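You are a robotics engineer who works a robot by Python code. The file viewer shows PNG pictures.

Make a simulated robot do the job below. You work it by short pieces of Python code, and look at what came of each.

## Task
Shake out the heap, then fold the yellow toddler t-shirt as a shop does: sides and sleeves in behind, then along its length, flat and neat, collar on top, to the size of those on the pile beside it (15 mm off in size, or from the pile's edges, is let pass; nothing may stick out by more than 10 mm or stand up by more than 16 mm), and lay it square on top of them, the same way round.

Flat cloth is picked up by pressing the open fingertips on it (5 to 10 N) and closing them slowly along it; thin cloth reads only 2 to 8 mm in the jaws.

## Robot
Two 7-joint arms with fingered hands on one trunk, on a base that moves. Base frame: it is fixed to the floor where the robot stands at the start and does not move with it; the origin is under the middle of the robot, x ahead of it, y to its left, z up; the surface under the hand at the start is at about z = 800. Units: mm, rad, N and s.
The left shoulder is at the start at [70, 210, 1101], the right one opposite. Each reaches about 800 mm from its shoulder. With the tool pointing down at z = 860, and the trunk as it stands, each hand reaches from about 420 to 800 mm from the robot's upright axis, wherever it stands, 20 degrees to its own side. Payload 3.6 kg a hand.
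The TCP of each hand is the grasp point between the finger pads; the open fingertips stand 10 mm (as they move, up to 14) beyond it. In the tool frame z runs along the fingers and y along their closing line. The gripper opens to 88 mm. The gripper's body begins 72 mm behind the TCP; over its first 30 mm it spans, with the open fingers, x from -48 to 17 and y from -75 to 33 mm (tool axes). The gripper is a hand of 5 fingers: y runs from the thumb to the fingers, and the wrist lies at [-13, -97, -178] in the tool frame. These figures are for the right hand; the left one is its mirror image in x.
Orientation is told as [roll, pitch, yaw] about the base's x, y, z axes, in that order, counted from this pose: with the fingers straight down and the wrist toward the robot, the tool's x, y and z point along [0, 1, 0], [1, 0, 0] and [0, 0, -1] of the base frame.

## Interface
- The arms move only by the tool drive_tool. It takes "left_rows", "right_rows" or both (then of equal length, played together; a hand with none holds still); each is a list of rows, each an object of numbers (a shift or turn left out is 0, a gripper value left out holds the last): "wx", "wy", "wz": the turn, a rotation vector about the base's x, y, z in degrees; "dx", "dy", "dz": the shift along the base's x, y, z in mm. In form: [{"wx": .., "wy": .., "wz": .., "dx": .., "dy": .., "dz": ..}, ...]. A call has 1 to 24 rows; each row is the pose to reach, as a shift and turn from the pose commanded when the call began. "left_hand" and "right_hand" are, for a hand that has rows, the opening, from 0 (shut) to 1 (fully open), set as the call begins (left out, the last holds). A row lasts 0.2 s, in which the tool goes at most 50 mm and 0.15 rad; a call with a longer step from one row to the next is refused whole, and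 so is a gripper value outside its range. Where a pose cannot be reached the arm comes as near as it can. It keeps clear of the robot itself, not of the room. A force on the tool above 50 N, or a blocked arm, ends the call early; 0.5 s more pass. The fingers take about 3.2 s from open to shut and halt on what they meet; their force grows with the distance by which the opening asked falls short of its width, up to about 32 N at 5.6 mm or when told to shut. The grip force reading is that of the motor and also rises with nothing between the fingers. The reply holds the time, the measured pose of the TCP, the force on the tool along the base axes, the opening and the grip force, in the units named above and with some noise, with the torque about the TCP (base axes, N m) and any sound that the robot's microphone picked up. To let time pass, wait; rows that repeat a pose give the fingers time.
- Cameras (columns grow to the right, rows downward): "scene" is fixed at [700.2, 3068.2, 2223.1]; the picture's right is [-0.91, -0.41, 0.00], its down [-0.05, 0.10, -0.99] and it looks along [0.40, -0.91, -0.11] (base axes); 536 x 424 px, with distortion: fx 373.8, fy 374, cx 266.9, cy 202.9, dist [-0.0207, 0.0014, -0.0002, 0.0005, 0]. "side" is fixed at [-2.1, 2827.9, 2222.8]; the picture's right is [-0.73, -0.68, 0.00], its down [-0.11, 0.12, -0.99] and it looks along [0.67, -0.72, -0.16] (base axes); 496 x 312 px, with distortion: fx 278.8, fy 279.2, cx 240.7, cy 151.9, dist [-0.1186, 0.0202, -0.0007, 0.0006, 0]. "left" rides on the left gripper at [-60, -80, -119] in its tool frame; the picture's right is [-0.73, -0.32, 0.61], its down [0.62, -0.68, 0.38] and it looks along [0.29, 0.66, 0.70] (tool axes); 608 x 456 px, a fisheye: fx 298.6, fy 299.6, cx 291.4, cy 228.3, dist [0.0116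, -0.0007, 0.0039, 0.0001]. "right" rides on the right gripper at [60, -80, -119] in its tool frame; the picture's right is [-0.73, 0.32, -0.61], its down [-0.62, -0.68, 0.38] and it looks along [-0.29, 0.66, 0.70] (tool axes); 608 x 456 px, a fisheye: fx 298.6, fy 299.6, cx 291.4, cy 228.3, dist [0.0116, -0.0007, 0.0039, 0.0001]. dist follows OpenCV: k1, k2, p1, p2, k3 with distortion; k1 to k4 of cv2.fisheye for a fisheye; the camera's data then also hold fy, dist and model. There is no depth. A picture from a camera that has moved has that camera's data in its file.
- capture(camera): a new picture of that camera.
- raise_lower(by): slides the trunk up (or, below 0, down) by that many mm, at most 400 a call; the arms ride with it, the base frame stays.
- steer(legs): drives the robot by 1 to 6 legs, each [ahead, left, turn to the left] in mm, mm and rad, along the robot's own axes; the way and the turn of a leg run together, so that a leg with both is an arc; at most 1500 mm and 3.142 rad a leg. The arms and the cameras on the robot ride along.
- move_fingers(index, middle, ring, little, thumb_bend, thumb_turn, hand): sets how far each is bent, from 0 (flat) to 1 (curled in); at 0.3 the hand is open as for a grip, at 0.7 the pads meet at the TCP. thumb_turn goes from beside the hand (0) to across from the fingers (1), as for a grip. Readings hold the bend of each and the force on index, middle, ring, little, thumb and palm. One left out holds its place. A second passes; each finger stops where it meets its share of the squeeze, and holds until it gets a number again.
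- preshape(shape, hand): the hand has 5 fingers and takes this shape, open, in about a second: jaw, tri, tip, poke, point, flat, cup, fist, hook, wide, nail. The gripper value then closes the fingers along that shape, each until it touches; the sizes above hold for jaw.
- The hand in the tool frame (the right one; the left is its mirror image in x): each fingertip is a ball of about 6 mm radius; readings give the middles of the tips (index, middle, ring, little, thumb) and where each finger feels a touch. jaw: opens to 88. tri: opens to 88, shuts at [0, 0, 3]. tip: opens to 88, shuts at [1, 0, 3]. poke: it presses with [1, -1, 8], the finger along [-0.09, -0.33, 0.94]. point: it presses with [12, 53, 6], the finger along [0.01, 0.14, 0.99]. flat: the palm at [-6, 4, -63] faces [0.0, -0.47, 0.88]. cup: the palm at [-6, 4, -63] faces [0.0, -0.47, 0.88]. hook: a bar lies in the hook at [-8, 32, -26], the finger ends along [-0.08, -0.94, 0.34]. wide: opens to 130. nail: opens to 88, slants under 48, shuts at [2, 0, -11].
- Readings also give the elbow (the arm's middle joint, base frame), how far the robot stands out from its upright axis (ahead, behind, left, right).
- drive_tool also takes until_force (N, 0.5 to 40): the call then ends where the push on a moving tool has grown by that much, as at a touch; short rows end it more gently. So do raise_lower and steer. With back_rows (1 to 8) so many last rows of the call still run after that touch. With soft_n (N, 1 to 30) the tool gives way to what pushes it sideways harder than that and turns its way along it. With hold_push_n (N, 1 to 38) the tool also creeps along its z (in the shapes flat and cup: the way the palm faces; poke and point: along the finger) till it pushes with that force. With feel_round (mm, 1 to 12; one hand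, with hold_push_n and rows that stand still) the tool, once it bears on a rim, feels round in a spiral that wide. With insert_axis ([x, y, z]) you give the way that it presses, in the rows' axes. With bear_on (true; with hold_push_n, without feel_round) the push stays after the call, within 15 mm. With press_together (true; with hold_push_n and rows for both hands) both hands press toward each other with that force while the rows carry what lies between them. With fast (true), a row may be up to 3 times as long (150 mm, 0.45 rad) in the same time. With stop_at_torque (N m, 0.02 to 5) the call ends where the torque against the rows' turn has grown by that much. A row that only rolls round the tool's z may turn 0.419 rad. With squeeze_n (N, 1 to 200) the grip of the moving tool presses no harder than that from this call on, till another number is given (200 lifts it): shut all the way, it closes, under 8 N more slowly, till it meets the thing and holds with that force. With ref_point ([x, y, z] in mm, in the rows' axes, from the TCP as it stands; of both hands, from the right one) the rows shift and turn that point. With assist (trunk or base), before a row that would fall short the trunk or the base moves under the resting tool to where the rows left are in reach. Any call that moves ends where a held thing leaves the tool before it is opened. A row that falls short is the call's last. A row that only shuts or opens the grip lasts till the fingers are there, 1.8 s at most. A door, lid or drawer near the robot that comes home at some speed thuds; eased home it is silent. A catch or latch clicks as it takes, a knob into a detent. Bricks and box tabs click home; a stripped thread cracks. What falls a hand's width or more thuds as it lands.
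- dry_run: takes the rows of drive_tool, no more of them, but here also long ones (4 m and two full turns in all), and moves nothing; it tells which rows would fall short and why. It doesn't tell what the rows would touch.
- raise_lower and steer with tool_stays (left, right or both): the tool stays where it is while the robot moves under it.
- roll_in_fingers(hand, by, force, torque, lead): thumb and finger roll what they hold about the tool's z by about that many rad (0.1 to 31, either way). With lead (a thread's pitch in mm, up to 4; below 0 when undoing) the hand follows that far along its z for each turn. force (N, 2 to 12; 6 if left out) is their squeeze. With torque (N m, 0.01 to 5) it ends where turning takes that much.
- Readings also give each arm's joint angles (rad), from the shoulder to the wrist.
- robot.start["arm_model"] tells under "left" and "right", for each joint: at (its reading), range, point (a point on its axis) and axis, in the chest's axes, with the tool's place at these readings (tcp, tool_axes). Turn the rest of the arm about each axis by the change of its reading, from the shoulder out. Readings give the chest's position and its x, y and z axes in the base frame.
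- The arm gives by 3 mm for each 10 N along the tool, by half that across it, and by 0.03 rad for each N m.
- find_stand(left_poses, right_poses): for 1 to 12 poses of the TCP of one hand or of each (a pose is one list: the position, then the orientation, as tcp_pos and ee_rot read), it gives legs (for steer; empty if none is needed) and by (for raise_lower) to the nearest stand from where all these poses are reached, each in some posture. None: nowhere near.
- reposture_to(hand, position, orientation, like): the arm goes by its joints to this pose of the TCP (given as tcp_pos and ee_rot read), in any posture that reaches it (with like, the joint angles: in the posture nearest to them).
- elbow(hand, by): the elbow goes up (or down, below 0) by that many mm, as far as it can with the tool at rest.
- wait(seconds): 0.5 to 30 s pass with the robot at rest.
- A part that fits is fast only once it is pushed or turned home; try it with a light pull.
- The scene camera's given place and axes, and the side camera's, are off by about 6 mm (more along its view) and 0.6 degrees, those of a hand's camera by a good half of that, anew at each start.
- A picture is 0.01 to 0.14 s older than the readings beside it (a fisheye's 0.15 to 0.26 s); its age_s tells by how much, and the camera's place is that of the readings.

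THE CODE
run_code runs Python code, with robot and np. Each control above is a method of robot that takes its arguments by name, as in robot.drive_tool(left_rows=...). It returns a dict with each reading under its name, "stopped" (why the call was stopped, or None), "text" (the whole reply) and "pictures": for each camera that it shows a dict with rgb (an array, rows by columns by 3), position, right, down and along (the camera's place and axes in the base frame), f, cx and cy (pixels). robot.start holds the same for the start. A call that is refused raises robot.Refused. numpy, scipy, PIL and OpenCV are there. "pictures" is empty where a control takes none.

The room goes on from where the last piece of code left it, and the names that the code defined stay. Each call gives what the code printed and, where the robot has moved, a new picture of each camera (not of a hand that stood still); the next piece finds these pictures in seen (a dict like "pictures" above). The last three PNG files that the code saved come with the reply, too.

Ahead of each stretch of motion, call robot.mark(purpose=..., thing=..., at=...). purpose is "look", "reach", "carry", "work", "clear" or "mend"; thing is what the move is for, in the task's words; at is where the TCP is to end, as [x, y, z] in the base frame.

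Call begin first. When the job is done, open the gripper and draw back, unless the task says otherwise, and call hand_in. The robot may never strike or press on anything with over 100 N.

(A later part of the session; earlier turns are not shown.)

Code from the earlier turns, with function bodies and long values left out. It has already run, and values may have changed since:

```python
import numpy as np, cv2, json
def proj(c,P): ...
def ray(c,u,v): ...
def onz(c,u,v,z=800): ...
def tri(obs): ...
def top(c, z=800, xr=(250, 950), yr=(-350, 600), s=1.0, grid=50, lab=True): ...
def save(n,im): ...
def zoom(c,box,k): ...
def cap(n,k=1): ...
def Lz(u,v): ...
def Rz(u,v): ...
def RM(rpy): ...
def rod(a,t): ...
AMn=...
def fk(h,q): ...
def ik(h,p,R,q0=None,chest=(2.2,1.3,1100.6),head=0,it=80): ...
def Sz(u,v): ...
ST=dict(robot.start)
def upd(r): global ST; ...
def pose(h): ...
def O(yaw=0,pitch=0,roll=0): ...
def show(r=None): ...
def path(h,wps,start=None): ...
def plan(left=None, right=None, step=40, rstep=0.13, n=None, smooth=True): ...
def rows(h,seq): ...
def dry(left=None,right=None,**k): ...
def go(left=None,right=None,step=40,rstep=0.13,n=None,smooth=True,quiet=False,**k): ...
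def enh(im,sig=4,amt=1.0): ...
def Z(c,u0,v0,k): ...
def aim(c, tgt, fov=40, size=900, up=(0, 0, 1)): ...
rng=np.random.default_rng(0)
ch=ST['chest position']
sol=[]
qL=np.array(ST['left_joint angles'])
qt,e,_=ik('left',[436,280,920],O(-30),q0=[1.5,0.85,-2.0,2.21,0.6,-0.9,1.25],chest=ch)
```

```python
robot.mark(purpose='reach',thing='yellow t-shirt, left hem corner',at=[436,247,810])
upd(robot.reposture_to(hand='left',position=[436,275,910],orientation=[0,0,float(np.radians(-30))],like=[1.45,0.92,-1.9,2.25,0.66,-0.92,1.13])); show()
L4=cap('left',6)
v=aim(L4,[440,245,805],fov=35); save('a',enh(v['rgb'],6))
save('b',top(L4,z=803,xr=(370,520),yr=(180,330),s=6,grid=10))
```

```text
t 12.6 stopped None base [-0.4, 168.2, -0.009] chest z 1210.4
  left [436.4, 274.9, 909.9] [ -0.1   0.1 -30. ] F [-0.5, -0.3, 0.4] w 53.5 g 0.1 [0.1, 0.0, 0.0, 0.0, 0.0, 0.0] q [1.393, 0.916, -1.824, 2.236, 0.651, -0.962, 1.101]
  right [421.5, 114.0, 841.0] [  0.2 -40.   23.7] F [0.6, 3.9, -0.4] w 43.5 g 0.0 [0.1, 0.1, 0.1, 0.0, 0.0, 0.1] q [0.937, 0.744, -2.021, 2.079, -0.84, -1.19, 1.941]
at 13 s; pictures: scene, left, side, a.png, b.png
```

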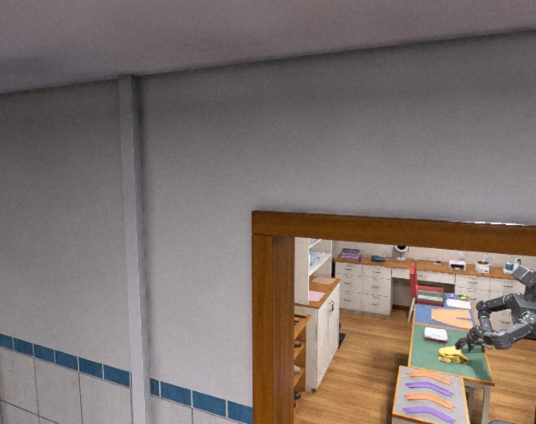

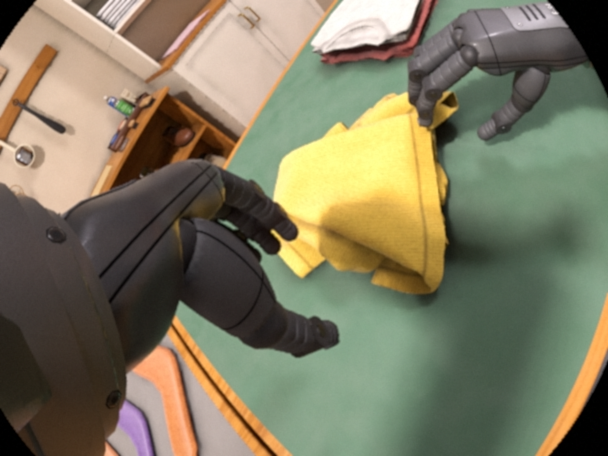

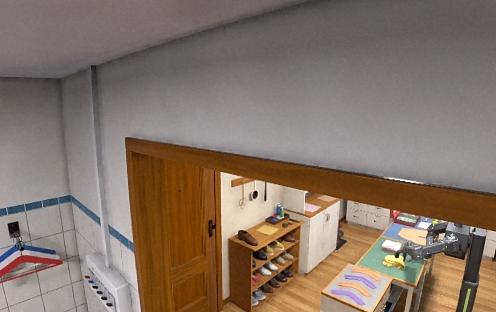

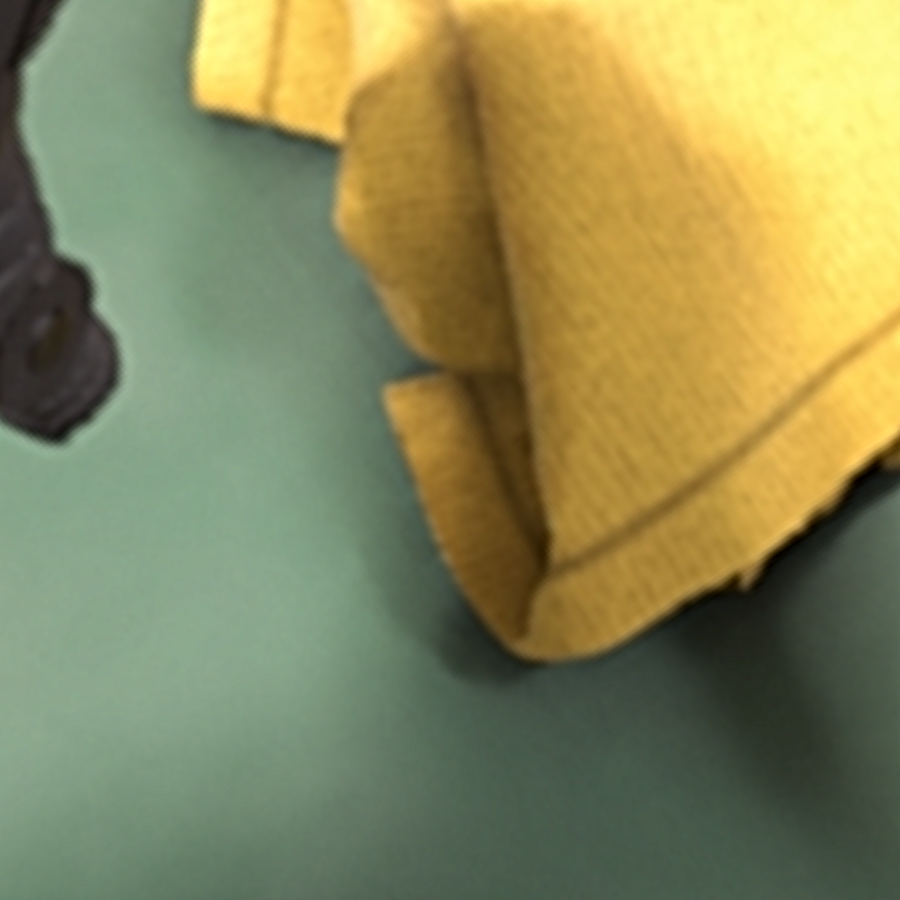

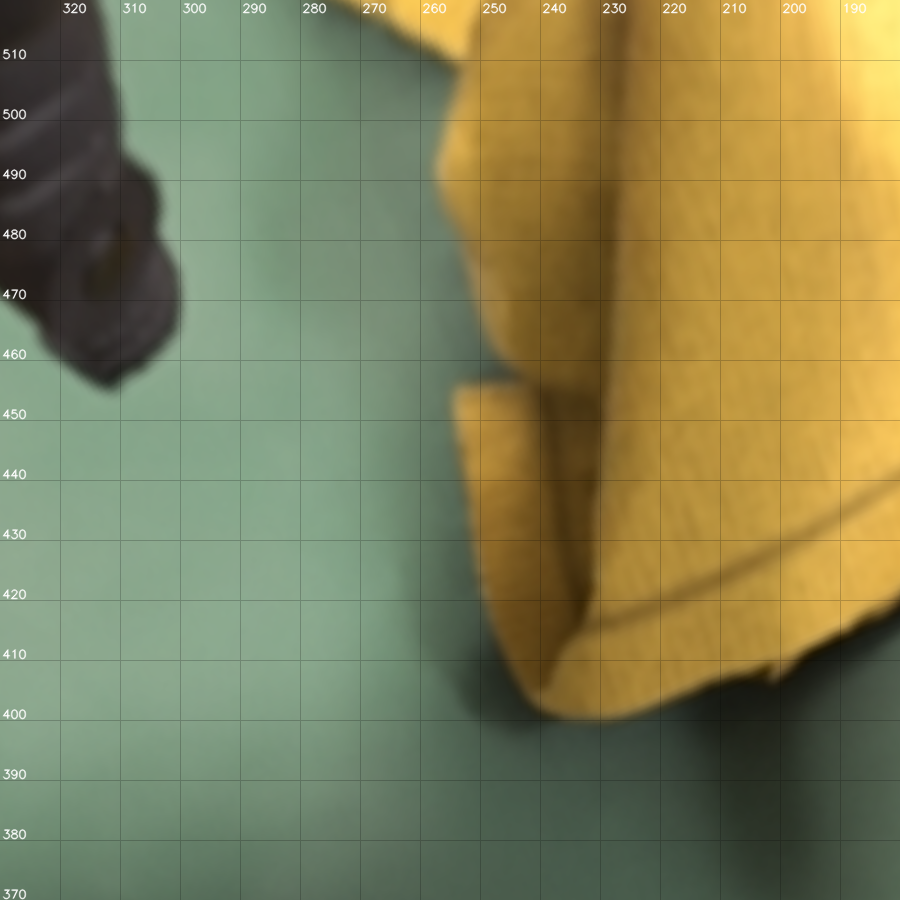

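```python
go(left=[([430,252,850],O(-14)),([429,246,820],O(-10))],right=[([410,90,865],O(24,-32)),([410,50,900],O(24,-20))],left_hand=0.33)
def touch(hands,dz=-22,f=4):
    for h in hands:
        r=upd(robot.drive_tool(**{h+'_rows':[dict(dz=dz*(i+1)/6) for i in range(6)]},until_force=f))
    show(); return r
touch(['left'])
L5=cap('left',3);R5=cap('right',3)
save('a',enh(aim(L5,[432,246,805],fov=45)['rgb'],6))
print(ST['left_fingertips'])
```

```text
t 14.4 stopped None base [-0.4, 168.2, -0.009] chest z 1210.6
  left [427.7, 245.6, 820.1] [ 0.2  0.2 -9.8] F [0.0, -0.7, 0.3] w 27.8 g 0.0 [0.1, 0.1, 0.1, 0.0, 0.0, 0.1] q [1.115, 0.682, -1.824, 2.082, 0.305, -1.234, 1.562]
  right [410.3, 49.6, 899.8] [ -0.2 -20.2  24.2] F [-0.1, 2.2, 0.0] w 43.5 g 0.1 [0.1, 0.1, 0.0, 0.0, 0.0, 0.1] q [1.271, 1.03, -2.026, 2.403, -0.183, -1.011, 1.616]
  >> ["left joints allow a turn about the tool's z of: [1.047, -0.175]", "right joints allow a turn about the tool's z of: [0.349, -1.047]"]
t 15.9 stopped stopped in row 5 (left hand): the force on the tool changed by as much as was asked; the commanded pose now lies on the row's line, as far along as the tool got base [-0.4, 168.2, -0.009] chest z 1210.5
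  left [428.1, 245.5, 811.4] [ 0.2  0.1 -9.9] F [-0.4, 0.3, 1.6] w 28.0 g 0.0 [0.1, 0.0, 0.0, 0.0, 0.1, 0.1] q [1.093, 0.675, -1.824, 2.059, 0.284, -1.22, 1.564]
  right [409.7, 50.0, 900.4] [ -0.2 -20.2  24.2] F [-0.1, 1.7, -0.3] w 43.5 g 0.1 [0.0, 0.0, 0.0, 0.1, 0.0, 0.0] q [1.272, 1.03, -2.026, 2.407, -0.182, -1.012, 1.616]
  >> ["left joints allow a turn about the tool's z of: [1.047, -0.175]", "stopped in row 5 (left hand): the force on the tool changed by as much as was asked; the commanded pose now lies on the row's line, as far along as the tool got"]
[[-5.0, 20.3, 3.1], [8.8, 19.9, 2.5], [23.3, 21.3, 0.0], [36.2, 22.9, -9.5], [0.3, -21.8, 3.1]]
at 16 s; pictures: scene, right, left, side, a.png
```

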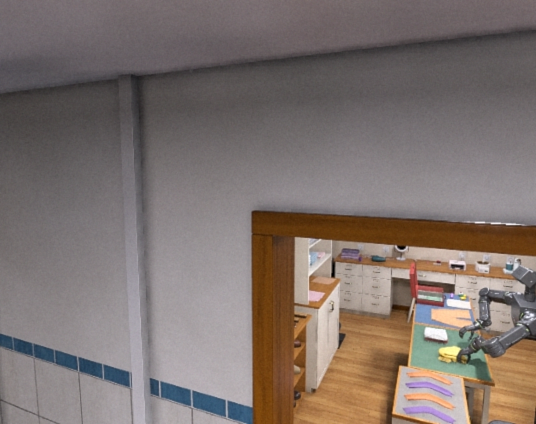

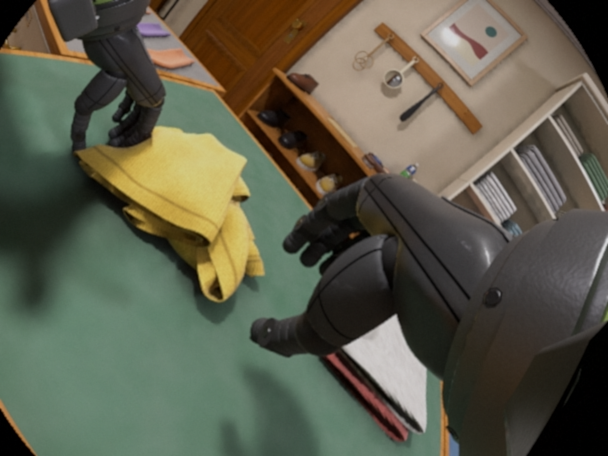

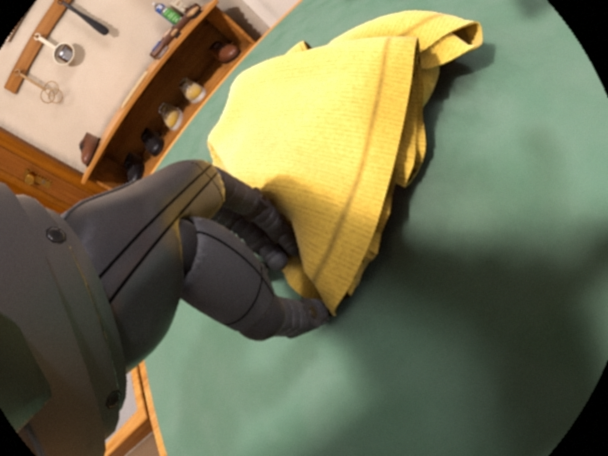

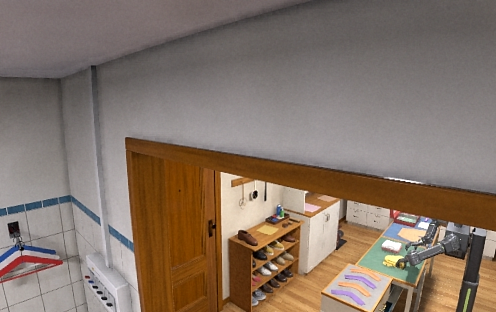

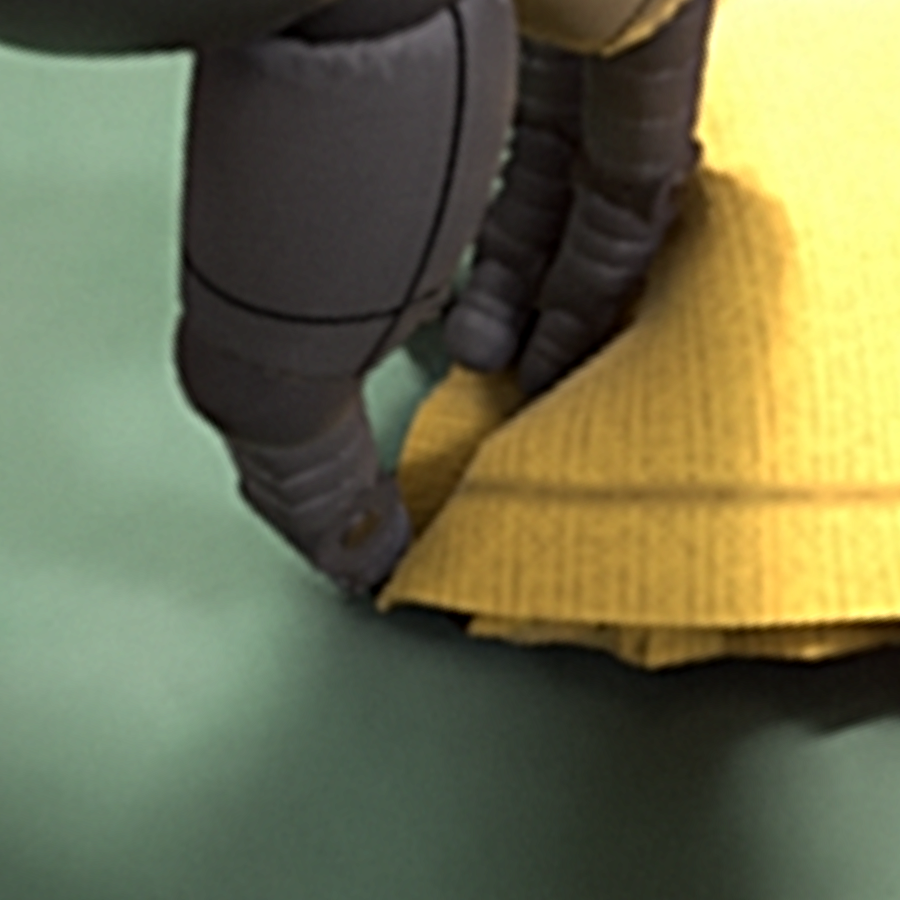

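```python
def pinch(hands,f=6,n=8,**k):
    a={}
    for h in hands: a[h+'_rows']=[dict(dz=0)]*n; a[h+'_hand']=0
    r=upd(robot.drive_tool(hold_push_n=f,**a,**k)); show(); return r
robot.mark(purpose='work',thing='yellow t-shirt, pinch the hem corner',at=[429,246,810])
pinch(['left'])
L6=cap('left',2)
robot.mark(purpose='work',thing='yellow t-shirt, lift the heap by the hem corner',at=[420,290,1050])
p,R=pose('left')
go(left=[(p+[-3,8,45],O(-12))],step=15)
L7=cap('left',2)
save('a',np.hstack([aim(L6,[432,246,805],fov=45,size=600)['rgb'],aim(L7,pose('left')[0],fov=55,size=600)['rgb']]))
```

```text
t 19.0 stopped None base [-0.4, 168.2, -0.009] chest z 1210.6
  left [428.6, 245.3, 809.4] [ 0.2  0.  -9.8] F [0.9, -0.6, 1.3] w 0.0 g 31.6 [0.1, 0.0, 0.0, 0.0, 0.0, 0.0] q [1.087, 0.674, -1.822, 2.053, 0.276, -1.216, 1.566]
  right [409.7, 49.9, 900.5] [ -0.2 -20.2  24.2] F [0.1, 2.1, -0.7] w 43.5 g 0.0 [0.1, 0.1, 0.0, 0.0, 0.0, 0.0] q [1.272, 1.03, -2.026, 2.407, -0.183, -1.014, 1.616]
  >> ["left joints allow a turn about the tool's z of: [1.047, -0.175]"]
t 20.5 stopped None base [-0.4, 168.2, -0.009] chest z 1210.6
  left [425.5, 254.0, 854.5] [  0.1   0.  -12.1] F [-0.3, -0.8, -0.3] w 0.0 g 3.0 [0.0, 0.0, 0.1, 0.0, 0.0, 0.0] q [1.162, 0.75, -1.782, 2.18, 0.372, -1.248, 1.489]
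  right [409.7, 50.0, 900.5] [ -0.2 -20.2  24.2] F [0.1, 2.1, -0.4] w 43.5 g 0.2 [0.0, 0.0, 0.0, 0.0, 0.1, 0.2] q [1.272, 1.03, -2.026, 2.407, -0.183, -1.012, 1.616]
  >> ["left joints allow a turn about the tool's z of: [1.047, -0.175]"]
at 21 s; pictures: scene, left, side, a.png
```

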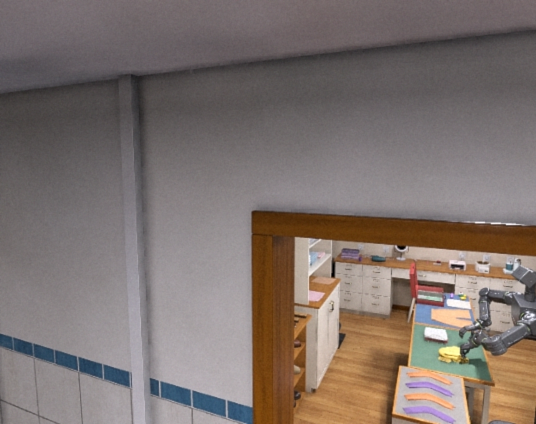

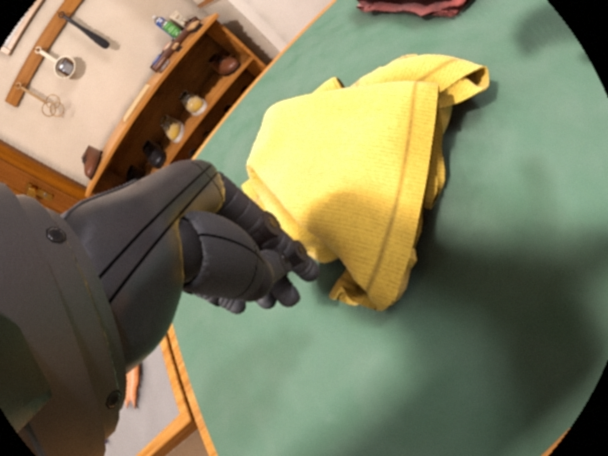

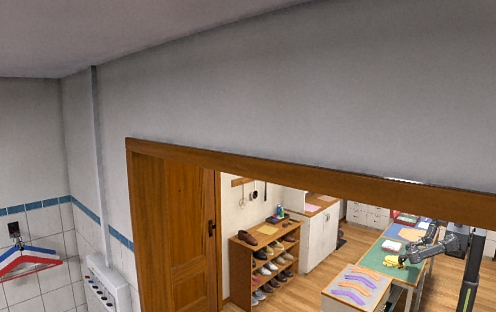

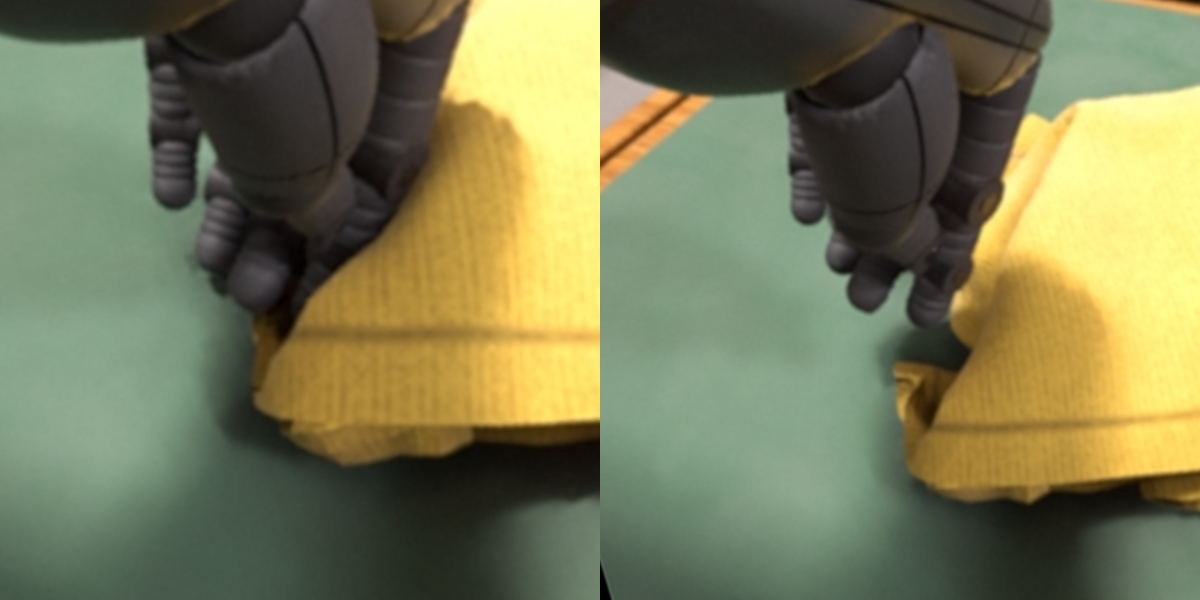

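```python
print(ST['text'])
save('a',enh(aim(L7,pose('left')[0]+[0,0,0],fov=40,size=900)['rgb']))
save('b',top(L7,z=803,xr=(370,520),yr=(180,330),s=6,grid=10))
```

```text
time: 20.5
left_tcp_pos: [425.5, 254.0, 854.5]
left_ee_rot: [0.002, 0.0, -0.211]
left_wrist_force: [-0.3, -0.8, -0.3]
left_moment: [0.06, -0.05, 0.05]
left_width: 0.0
left_finger_force: 3.0
left_shape: jaw
left_bend: [0.7, 0.75, 0.71, 0.71, 0.78, 1.0]
left_finger forces: [0.0, 0.0, 0.1, 0.0, 0.0, 0.0]
left_fingertips: [[-6.0, 1.1, 3.6], [7.9, -7.1, -1.8], [23.4, 1.7, 0.9], [36.2, 2.6, -9.3], [1.0, 13.7, -6.2]]
left_joint angles: [1.162, 0.75, -1.782, 2.18, 0.372, -1.248, 1.489]
left_elbow: [291.0, 567.0, 1108.0]
right_tcp_pos: [409.7, 50.0, 900.5]
right_ee_rot: [-0.003, -0.352, 0.422]
right_wrist_force: [0.1, 2.1, -0.4]
right_moment: [-0.16, -0.04, -0.2]
right_width: 43.5
right_finger_force: 0.2
right_shape: jaw
right_bend: [0.5, 0.5, 0.5, 0.5, 0.5, 1.0]
right_finger forces: [0.0, 0.0, 0.0, 0.0, 0.1, 0.2]
right_fingertips: [[5.2, 27.8, 2.4], [-8.6, 28.5, 3.6], [-22.7, 28.8, 0.0], [-36.1, 30.1, -9.7], [-0.4, -28.3, 1.9]]
right_joint angles: [1.272, 1.03, -2.026, 2.407, -0.183, -1.012, 1.616]
right_elbow: [239.0, -292.0, 1145.0]
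left joints allow a turn about the tool's z of: [1.047, -0.175]
trunk travel left (down, up): [-747.0, 193.0]
robot x, y, heading: [-0.4, 168.2, -0.009]
stands out: [460.0, 270.0, 470.0, 530.0]
chest position: [2.8, 167.5, 1210.6]
chest axes: [[1.0, -0.0002, -0.0023], [0.0002, 1.0, 0.0002], [0.0023, -0.0002, 1.0]]
at 21 s; pictures: a.png, b.png
```

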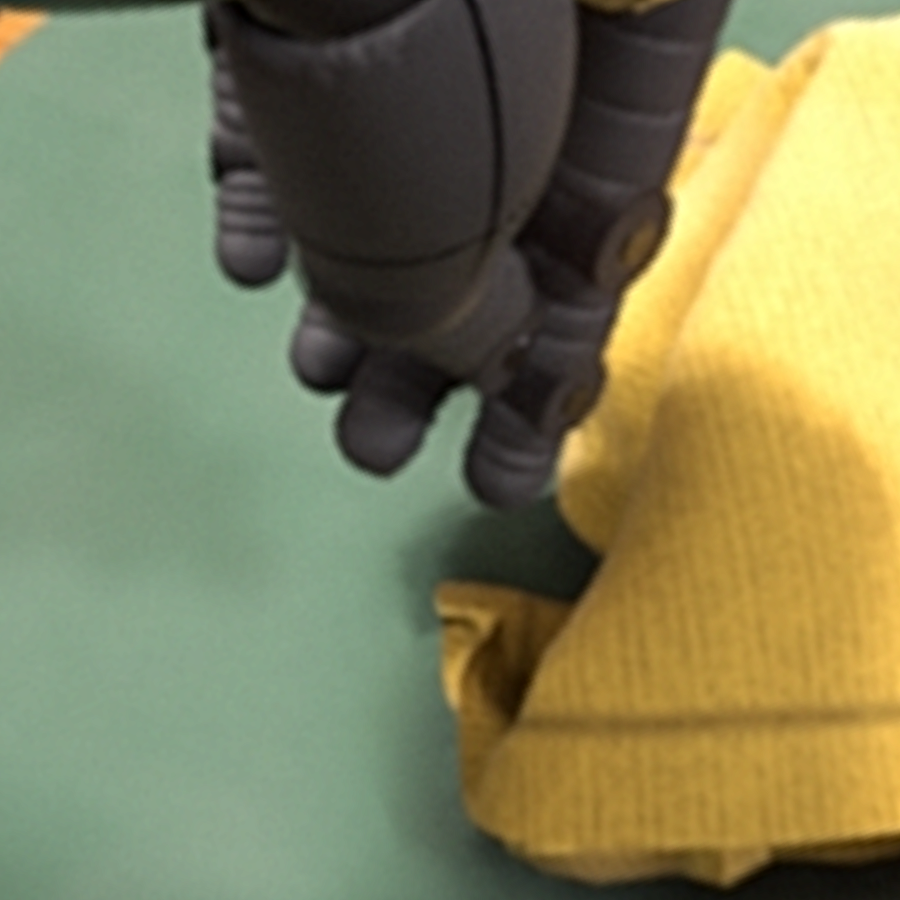

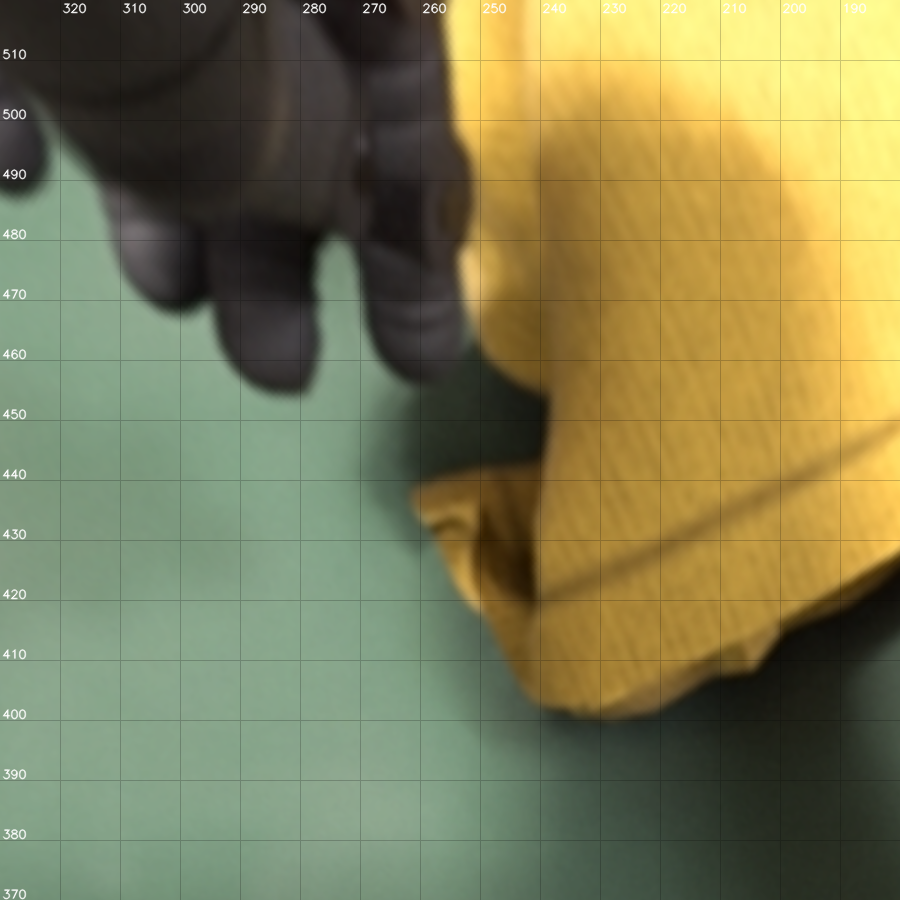

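```python
robot.mark(purpose='mend',thing='yellow t-shirt, pinch the hem corner again',at=[430,249,810])
upd(robot.preshape(shape='tip',hand='left')); show(); print(ST['left_fingertips'],ST['left_bend'])
L8=cap('left',4)
save('a',enh(aim(L8,[430,245,805],fov=40,size=900)['rgb']))
save('b',top(L8,z=806,xr=(370,520),yr=(180,330),s=6,grid=10))
```

```text
t 21.5 stopped None base [-0.4, 168.2, -0.009] chest z 1210.6
  left [425.5, 253.8, 854.3] [  0.1   0.  -12.1] F [0.1, -0.8, -0.3] w 78.5 g 0.2 [0.1, 0.0, 0.1, 0.0, 0.0, 0.0] q [1.162, 0.75, -1.782, 2.18, 0.372, -1.248, 1.489]
  right [409.7, 50.0, 900.5] [ -0.2 -20.2  24.2] F [0.1, 2.0, -0.1] w 43.5 g 0.1 [0.0, 0.0, 0.1, 0.0, 0.0, 0.0] q [1.272, 1.03, -2.026, 2.407, -0.183, -1.014, 1.616]
[[-4.1, 49.6, 1.6], [10.0, -3.2, -39.1], [20.2, -6.6, -43.4], [29.8, -8.0, -47.9], [3.1, -50.3, 1.2]] [0.32, 0.93, 0.94, 0.94, 0.21, 1.0]
at 22 s; pictures: scene, left, side, a.png, b.png
```

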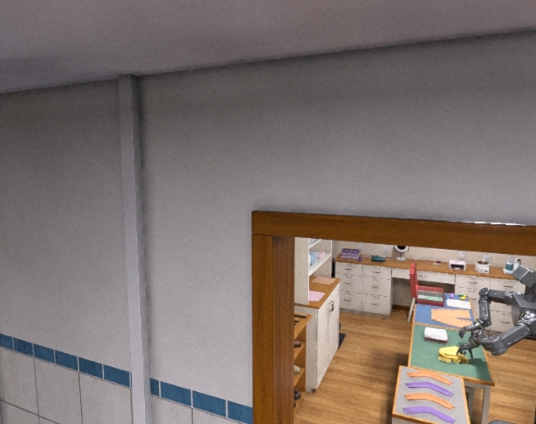

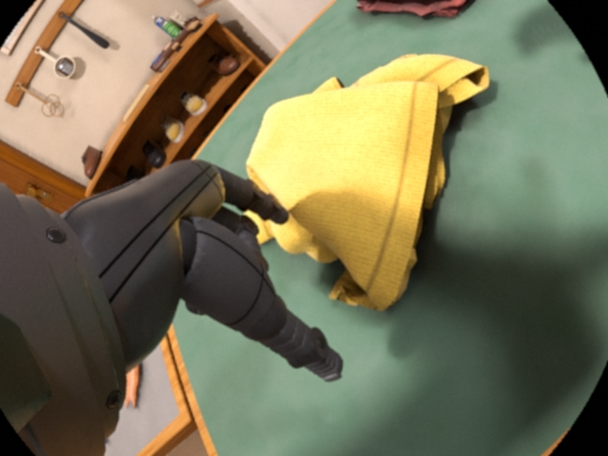

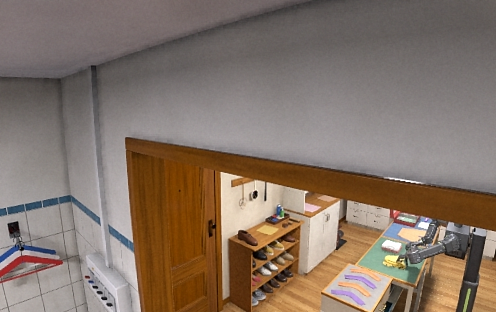

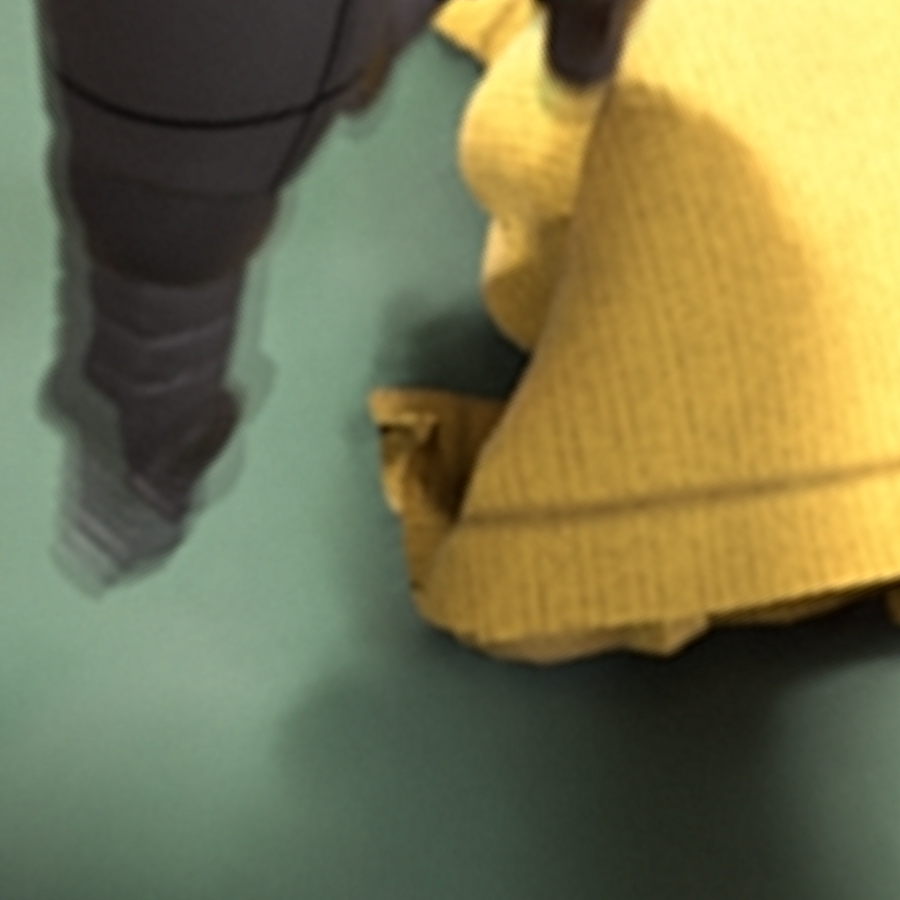

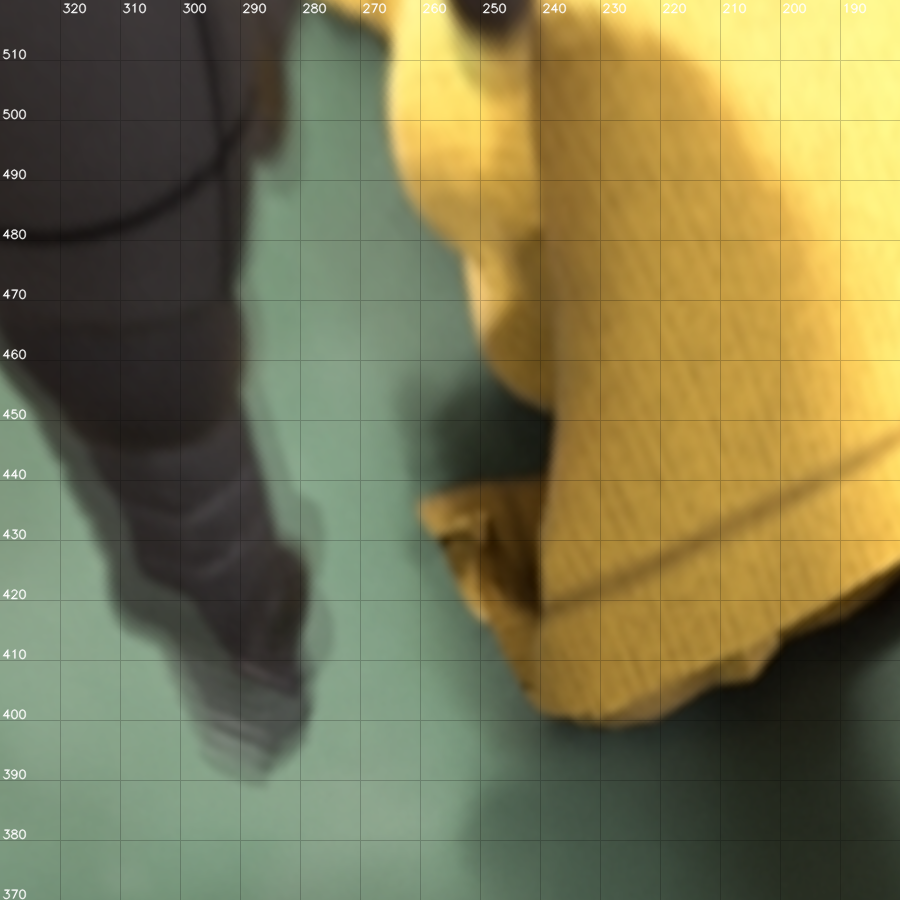

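```python
go(left=[([429,249,845],O(-12)),([428,247.5,835],O(-12)),([428,247,818],O(-12))],left_hand=0.33,n=10,quiet=True)
upd(robot.drive_tool(left_rows=[dict(dz=-3),dict(dz=-5),dict(dz=-6)],hold_push_n=6)); show(); print(ST['left_fingertips'])
L9=cap('left',1)
pinch(['left'],f=6,n=4,squeeze_n=7); print(ST['left_fingertips'],ST['left_bend'])
L10=cap('left',1)
save('a',np.hstack([aim(c,[430,246,805],fov=35,size=600)['rgb'] for c in (L9,L10)]))
```

```text
t 25.3 stopped None base [-0.4, 168.2, -0.009] chest z 1210.0
  left [428.1, 246.7, 809.5] [  0.1   0.  -12.1] F [-0.1, -0.5, 2.7] w 30.5 g 0.0 [1.0, 0.1, 0.0, 0.1, 1.0, 0.2] q [1.087, 0.693, -1.819, 2.058, 0.278, -1.18, 1.525]
  right [409.6, 49.9, 900.4] [ -0.2 -20.2  24.2] F [0.4, 2.1, -0.4] w 43.5 g 0.1 [0.1, 0.0, 0.0, 0.1, 0.0, 0.0] q [1.272, 1.03, -2.026, 2.407, -0.18, -1.014, 1.614]
  >> ["left joints allow a turn about the tool's z of: [1.047, -1.396]"]
[[0.3, 21.2, 3.0], [7.3, -3.5, -39.1], [21.0, -6.2, -46.4], [30.1, -7.2, -52.5], [0.2, -20.8, 2.4]]
t 28.7 stopped None base [-0.4, 168.2, -0.009] chest z 1209.9
  left [428.4, 247.3, 810.4] [ -0.2   0.  -12.1] F [-0.3, 1.4, 5.3] w 0.0 g 6.7 [2.4, 0.1, 0.0, 0.0, 0.1, 0.0] q [1.086, 0.696, -1.813, 2.059, 0.281, -1.176, 1.522]
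  right [409.5, 50.3, 900.6] [ -0.2 -20.2  24.2] F [0.1, 1.9, -0.6] w 43.5 g 0.0 [0.0, 0.0, 0.1, 0.1, 0.0, 0.1] q [1.274, 1.03, -2.025, 2.407, -0.18, -1.012, 1.614]
  >> ["left joints allow a turn about the tool's z of: [1.047, -1.396]"]
[[-1.9, 6.7, 3.1], [7.2, -2.0, -49.0], [20.2, -5.0, -54.5], [31.1, -5.0, -58.9], [-1.7, -6.5, 3.4]] [0.65, 1.0, 1.0, 1.0, 0.7, 1.0]
at 29 s; pictures: scene, left, side, a.png
```

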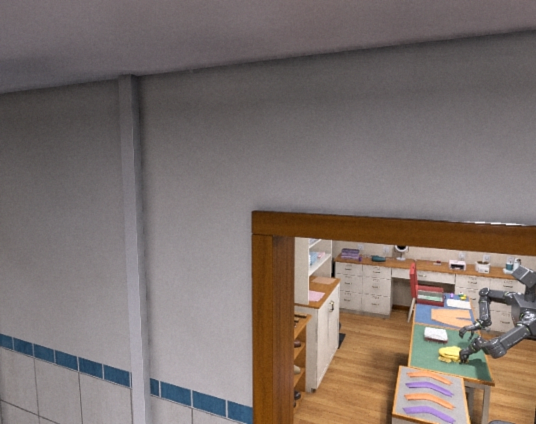

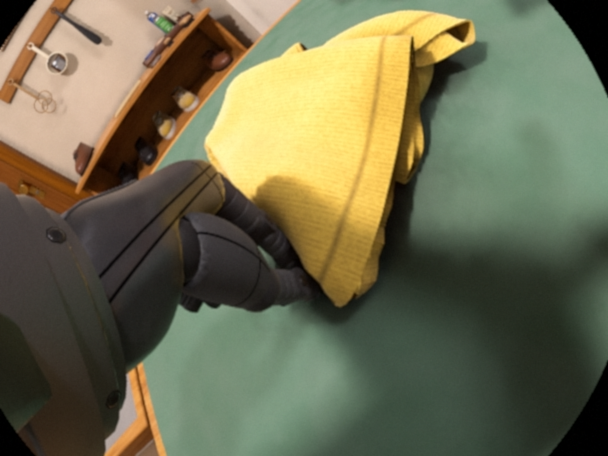

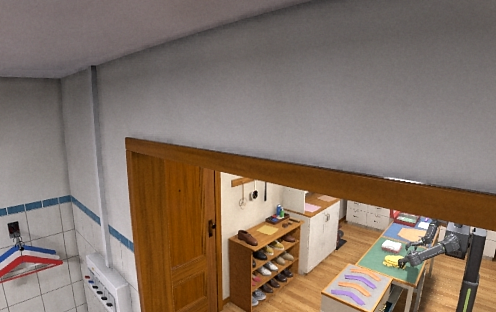

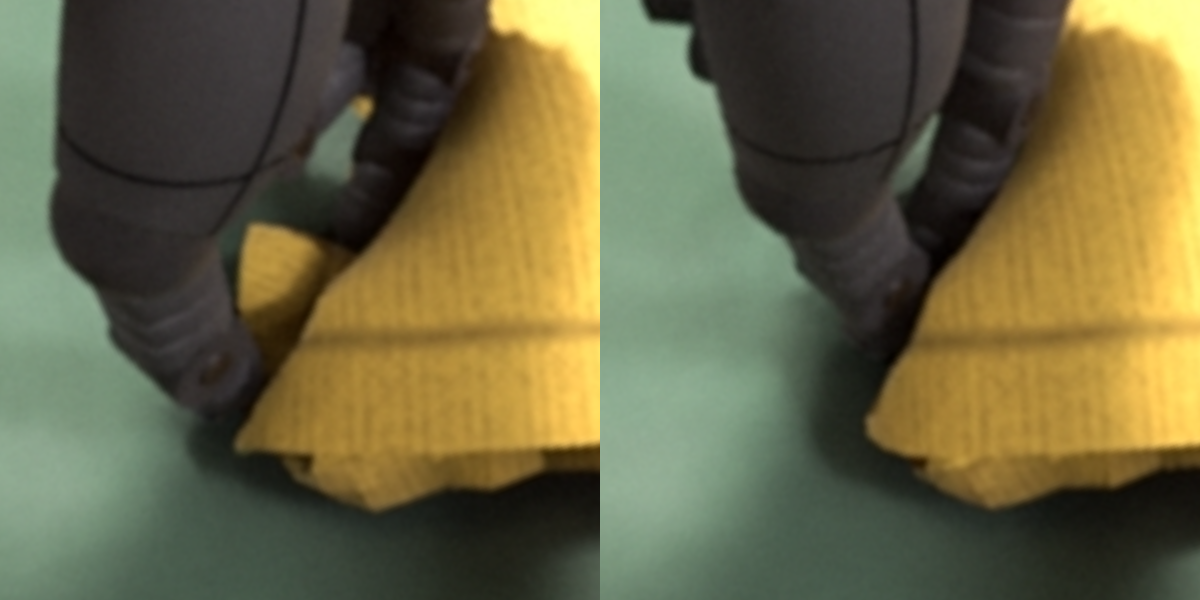

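```python
robot.mark(purpose='work',thing='yellow t-shirt, lift the heap by the hem corner',at=[420,290,1050])
p,R=pose('left')
go(left=[(p+[-3,10,45],O(-12))],step=12); print(ST['left_fingertips'],ST['left_bend'])
L11=cap('left',2);R11=cap('right',2)
save('a',np.hstack([aim(L11,pose('left')[0],fov=55,size=600)['rgb'],aim(R11,pose('left')[0],fov=35,size=600)['rgb']]))
```

```text
t 30.1 stopped None base [-0.4, 168.2, -0.009] chest z 1209.9
  left [424.7, 256.7, 853.7] [ -0.2   0.1 -12.1] F [0.0, -1.0, 0.1] w 0.0 g 7.0 [0.1, 0.0, 0.0, 0.0, 0.0, 0.0] q [1.15, 0.766, -1.768, 2.185, 0.372, -1.239, 1.477]
  right [409.7, 50.0, 900.5] [ -0.2 -20.2  24.2] F [0.1, 1.8, -0.3] w 43.5 g 0.1 [0.0, 0.1, 0.0, 0.0, 0.0, 0.1] q [1.274, 1.03, -2.026, 2.409, -0.18, -1.014, 1.614]
  >> ["left joints allow a turn about the tool's z of: [1.047, -0.175]"]
[[-2.8, 6.7, 4.2], [7.2, -2.0, -49.0], [20.3, -3.0, -55.1], [31.2, -3.7, -59.0], [-1.7, -6.5, 3.4]] [0.65, 1.0, 1.0, 1.0, 0.7, 1.0]
at 30 s; pictures: scene, left, side, a.png
```

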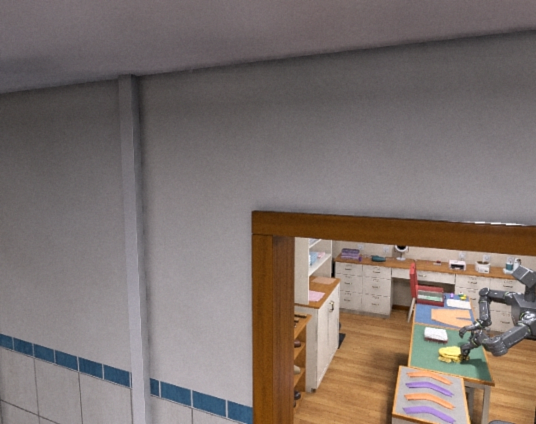

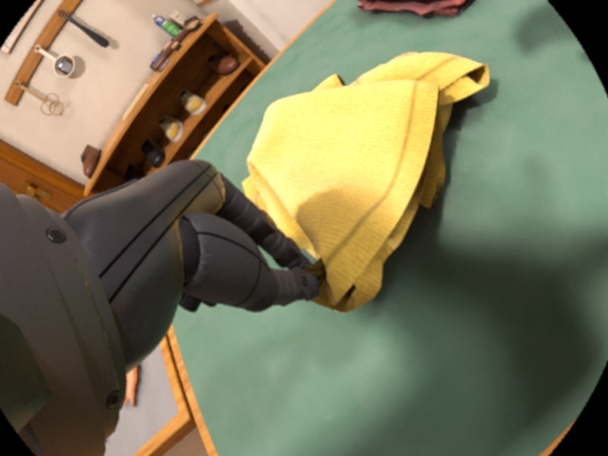

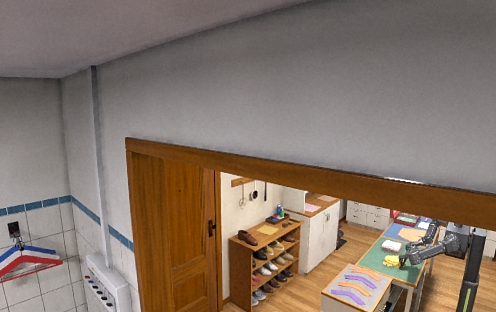

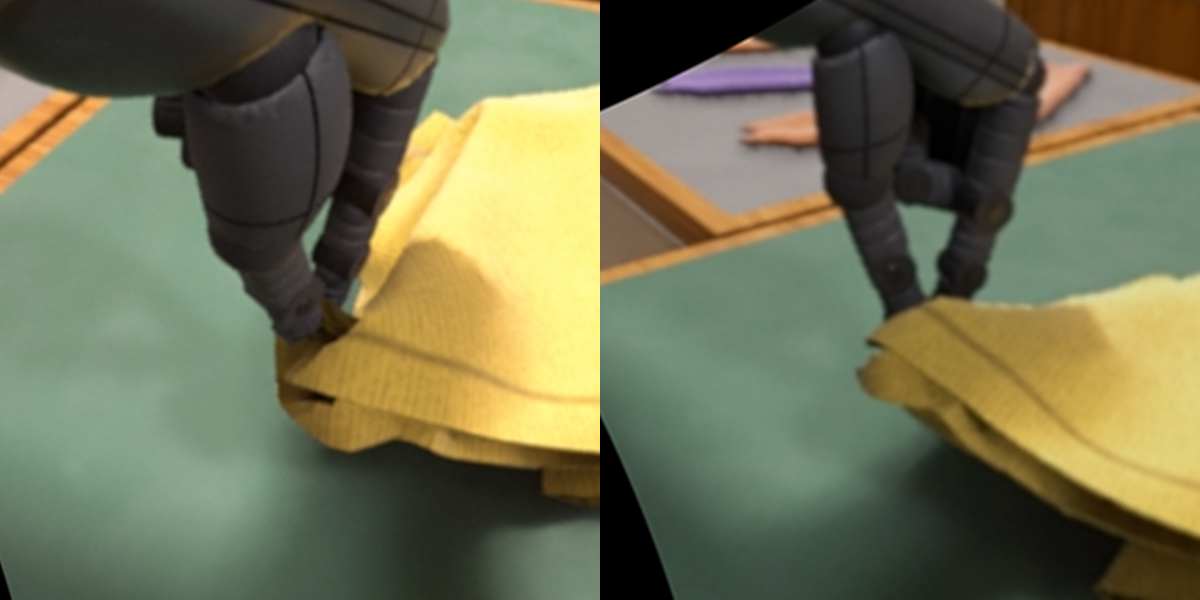

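```python
go(left=[([420,275,930],O(-14)),([415,280,1040],O(-20,-10))],step=25)
L12=cap('left',2);R12=cap('right',2)
save('a',aim(R12,[440,200,900],fov=75,size=900)['rgb'])
```

```text
t 32.1 stopped None base [-0.4, 168.2, -0.009] chest z 1210.2
  left [416.8, 280.2, 1020.4] [  0.2  -8.2 -19. ] F [0.0, -0.7, 0.2] w 0.0 g 6.6 [0.0, 0.0, 0.1, 0.1, 0.0, 0.1] q [1.468, 0.998, -1.583, 2.517, 0.703, -1.295, 1.299]
  right [409.6, 50.2, 900.5] [ -0.2 -20.2  24.2] F [0.4, 2.1, -0.7] w 43.5 g 0.1 [0.0, 0.0, 0.1, 0.0, 0.1, 0.1] q [1.272, 1.03, -2.026, 2.407, -0.182, -1.012, 1.614]
  >> ['left hand out of reach, approached as far as the arm can: row 8 (row 8: joint 4 at its end (1 is at the shoulder); short by 20.0 mm and 0.035 rad)', "left joints allow a turn about the tool's z of: [4.014, 0.0]"]
at 32 s; pictures: scene, left, side, a.png
```

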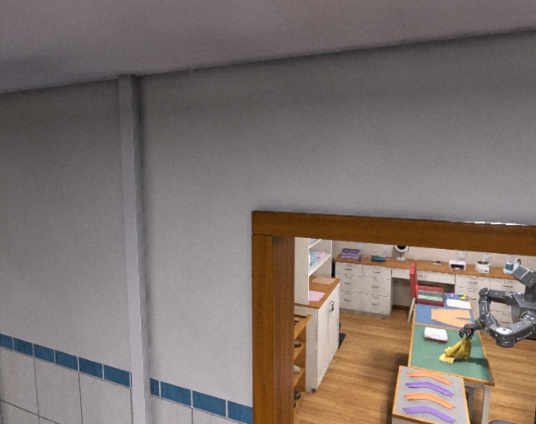

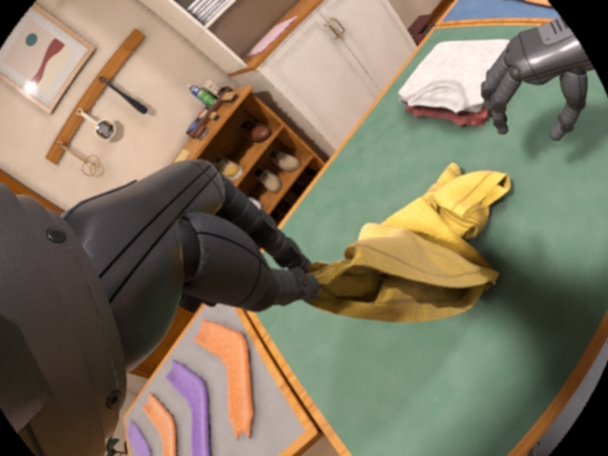

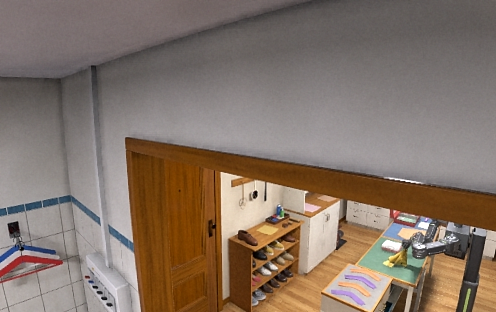

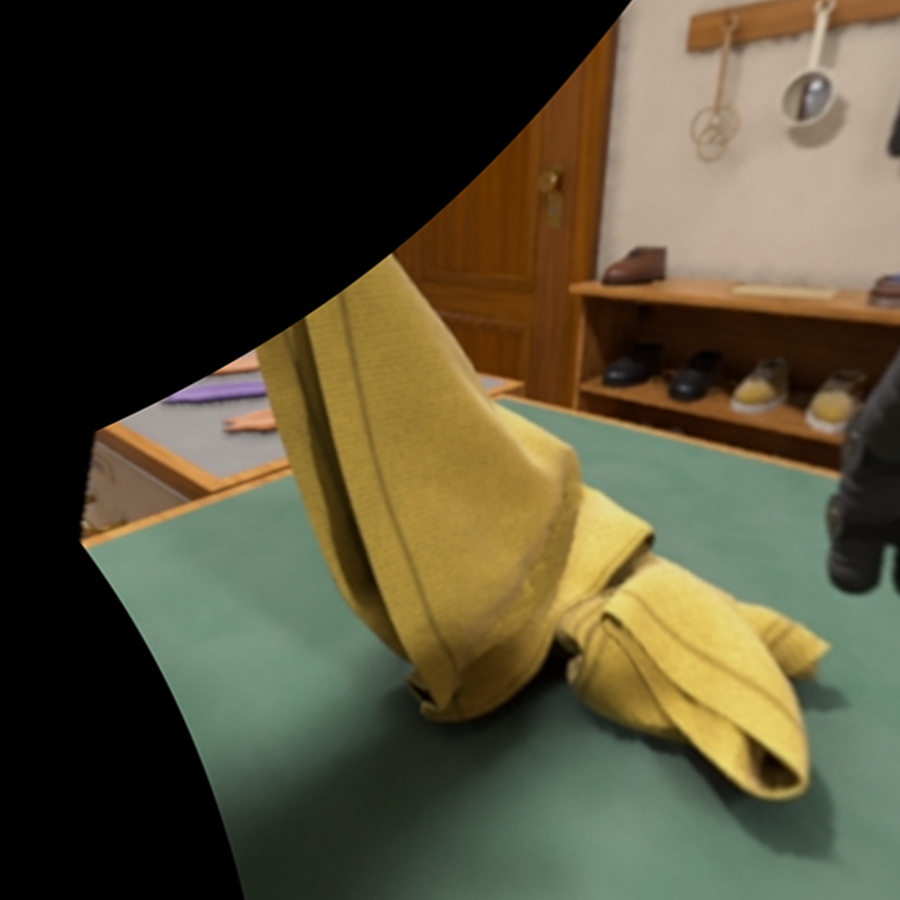

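```python
dry(left=[([460,280,1070],O(-22,-12)),([480,270,1140],O(-25,-20))])
go(left=[([460,280,1070],O(-22,-12)),([480,270,1140],O(-25,-20))],step=25)
L13=cap('left',2);R13=cap('right',2)
save('a',aim(R13,[460,220,880],fov=65,size=900)['rgb'])
```

```text
dry 4 rows: every row is in reach
left fingertips at the last pose, as now bent (base frame): [[487.0, 264.0, 1138.0], [467.0, 284.0, 1185.0], [470.0, 298.0, 1191.0], [472.0, 308.0, 1194.0], [476.0, 271.0, 1135.0]]
t 34.3 stopped None base [-0.4, 168.2, -0.009] chest z 1205.9
  left [480.7, 269.1, 1140.4] [ -0.3 -20.1 -24.7] F [-0.4, 0.1, -0.5] w 0.0 g 7.0 [0.1, 0.0, 0.0, 0.0, 0.0, 0.1] q [1.684, 1.002, -1.424, 2.346, 0.944, -1.124, 1.079]
  right [409.7, 50.3, 900.5] [ -0.2 -20.2  24.2] F [0.1, 1.6, 0.1] w 43.5 g 0.1 [0.0, 0.0, 0.1, 0.0, 0.0, 0.0] q [1.283, 1.035, -2.023, 2.417, -0.166, -1.016, 1.607]
  >> ["left joints allow a turn about the tool's z of: [2.793, -2.618]"]
at 34 s; pictures: scene, left, side, a.png
```

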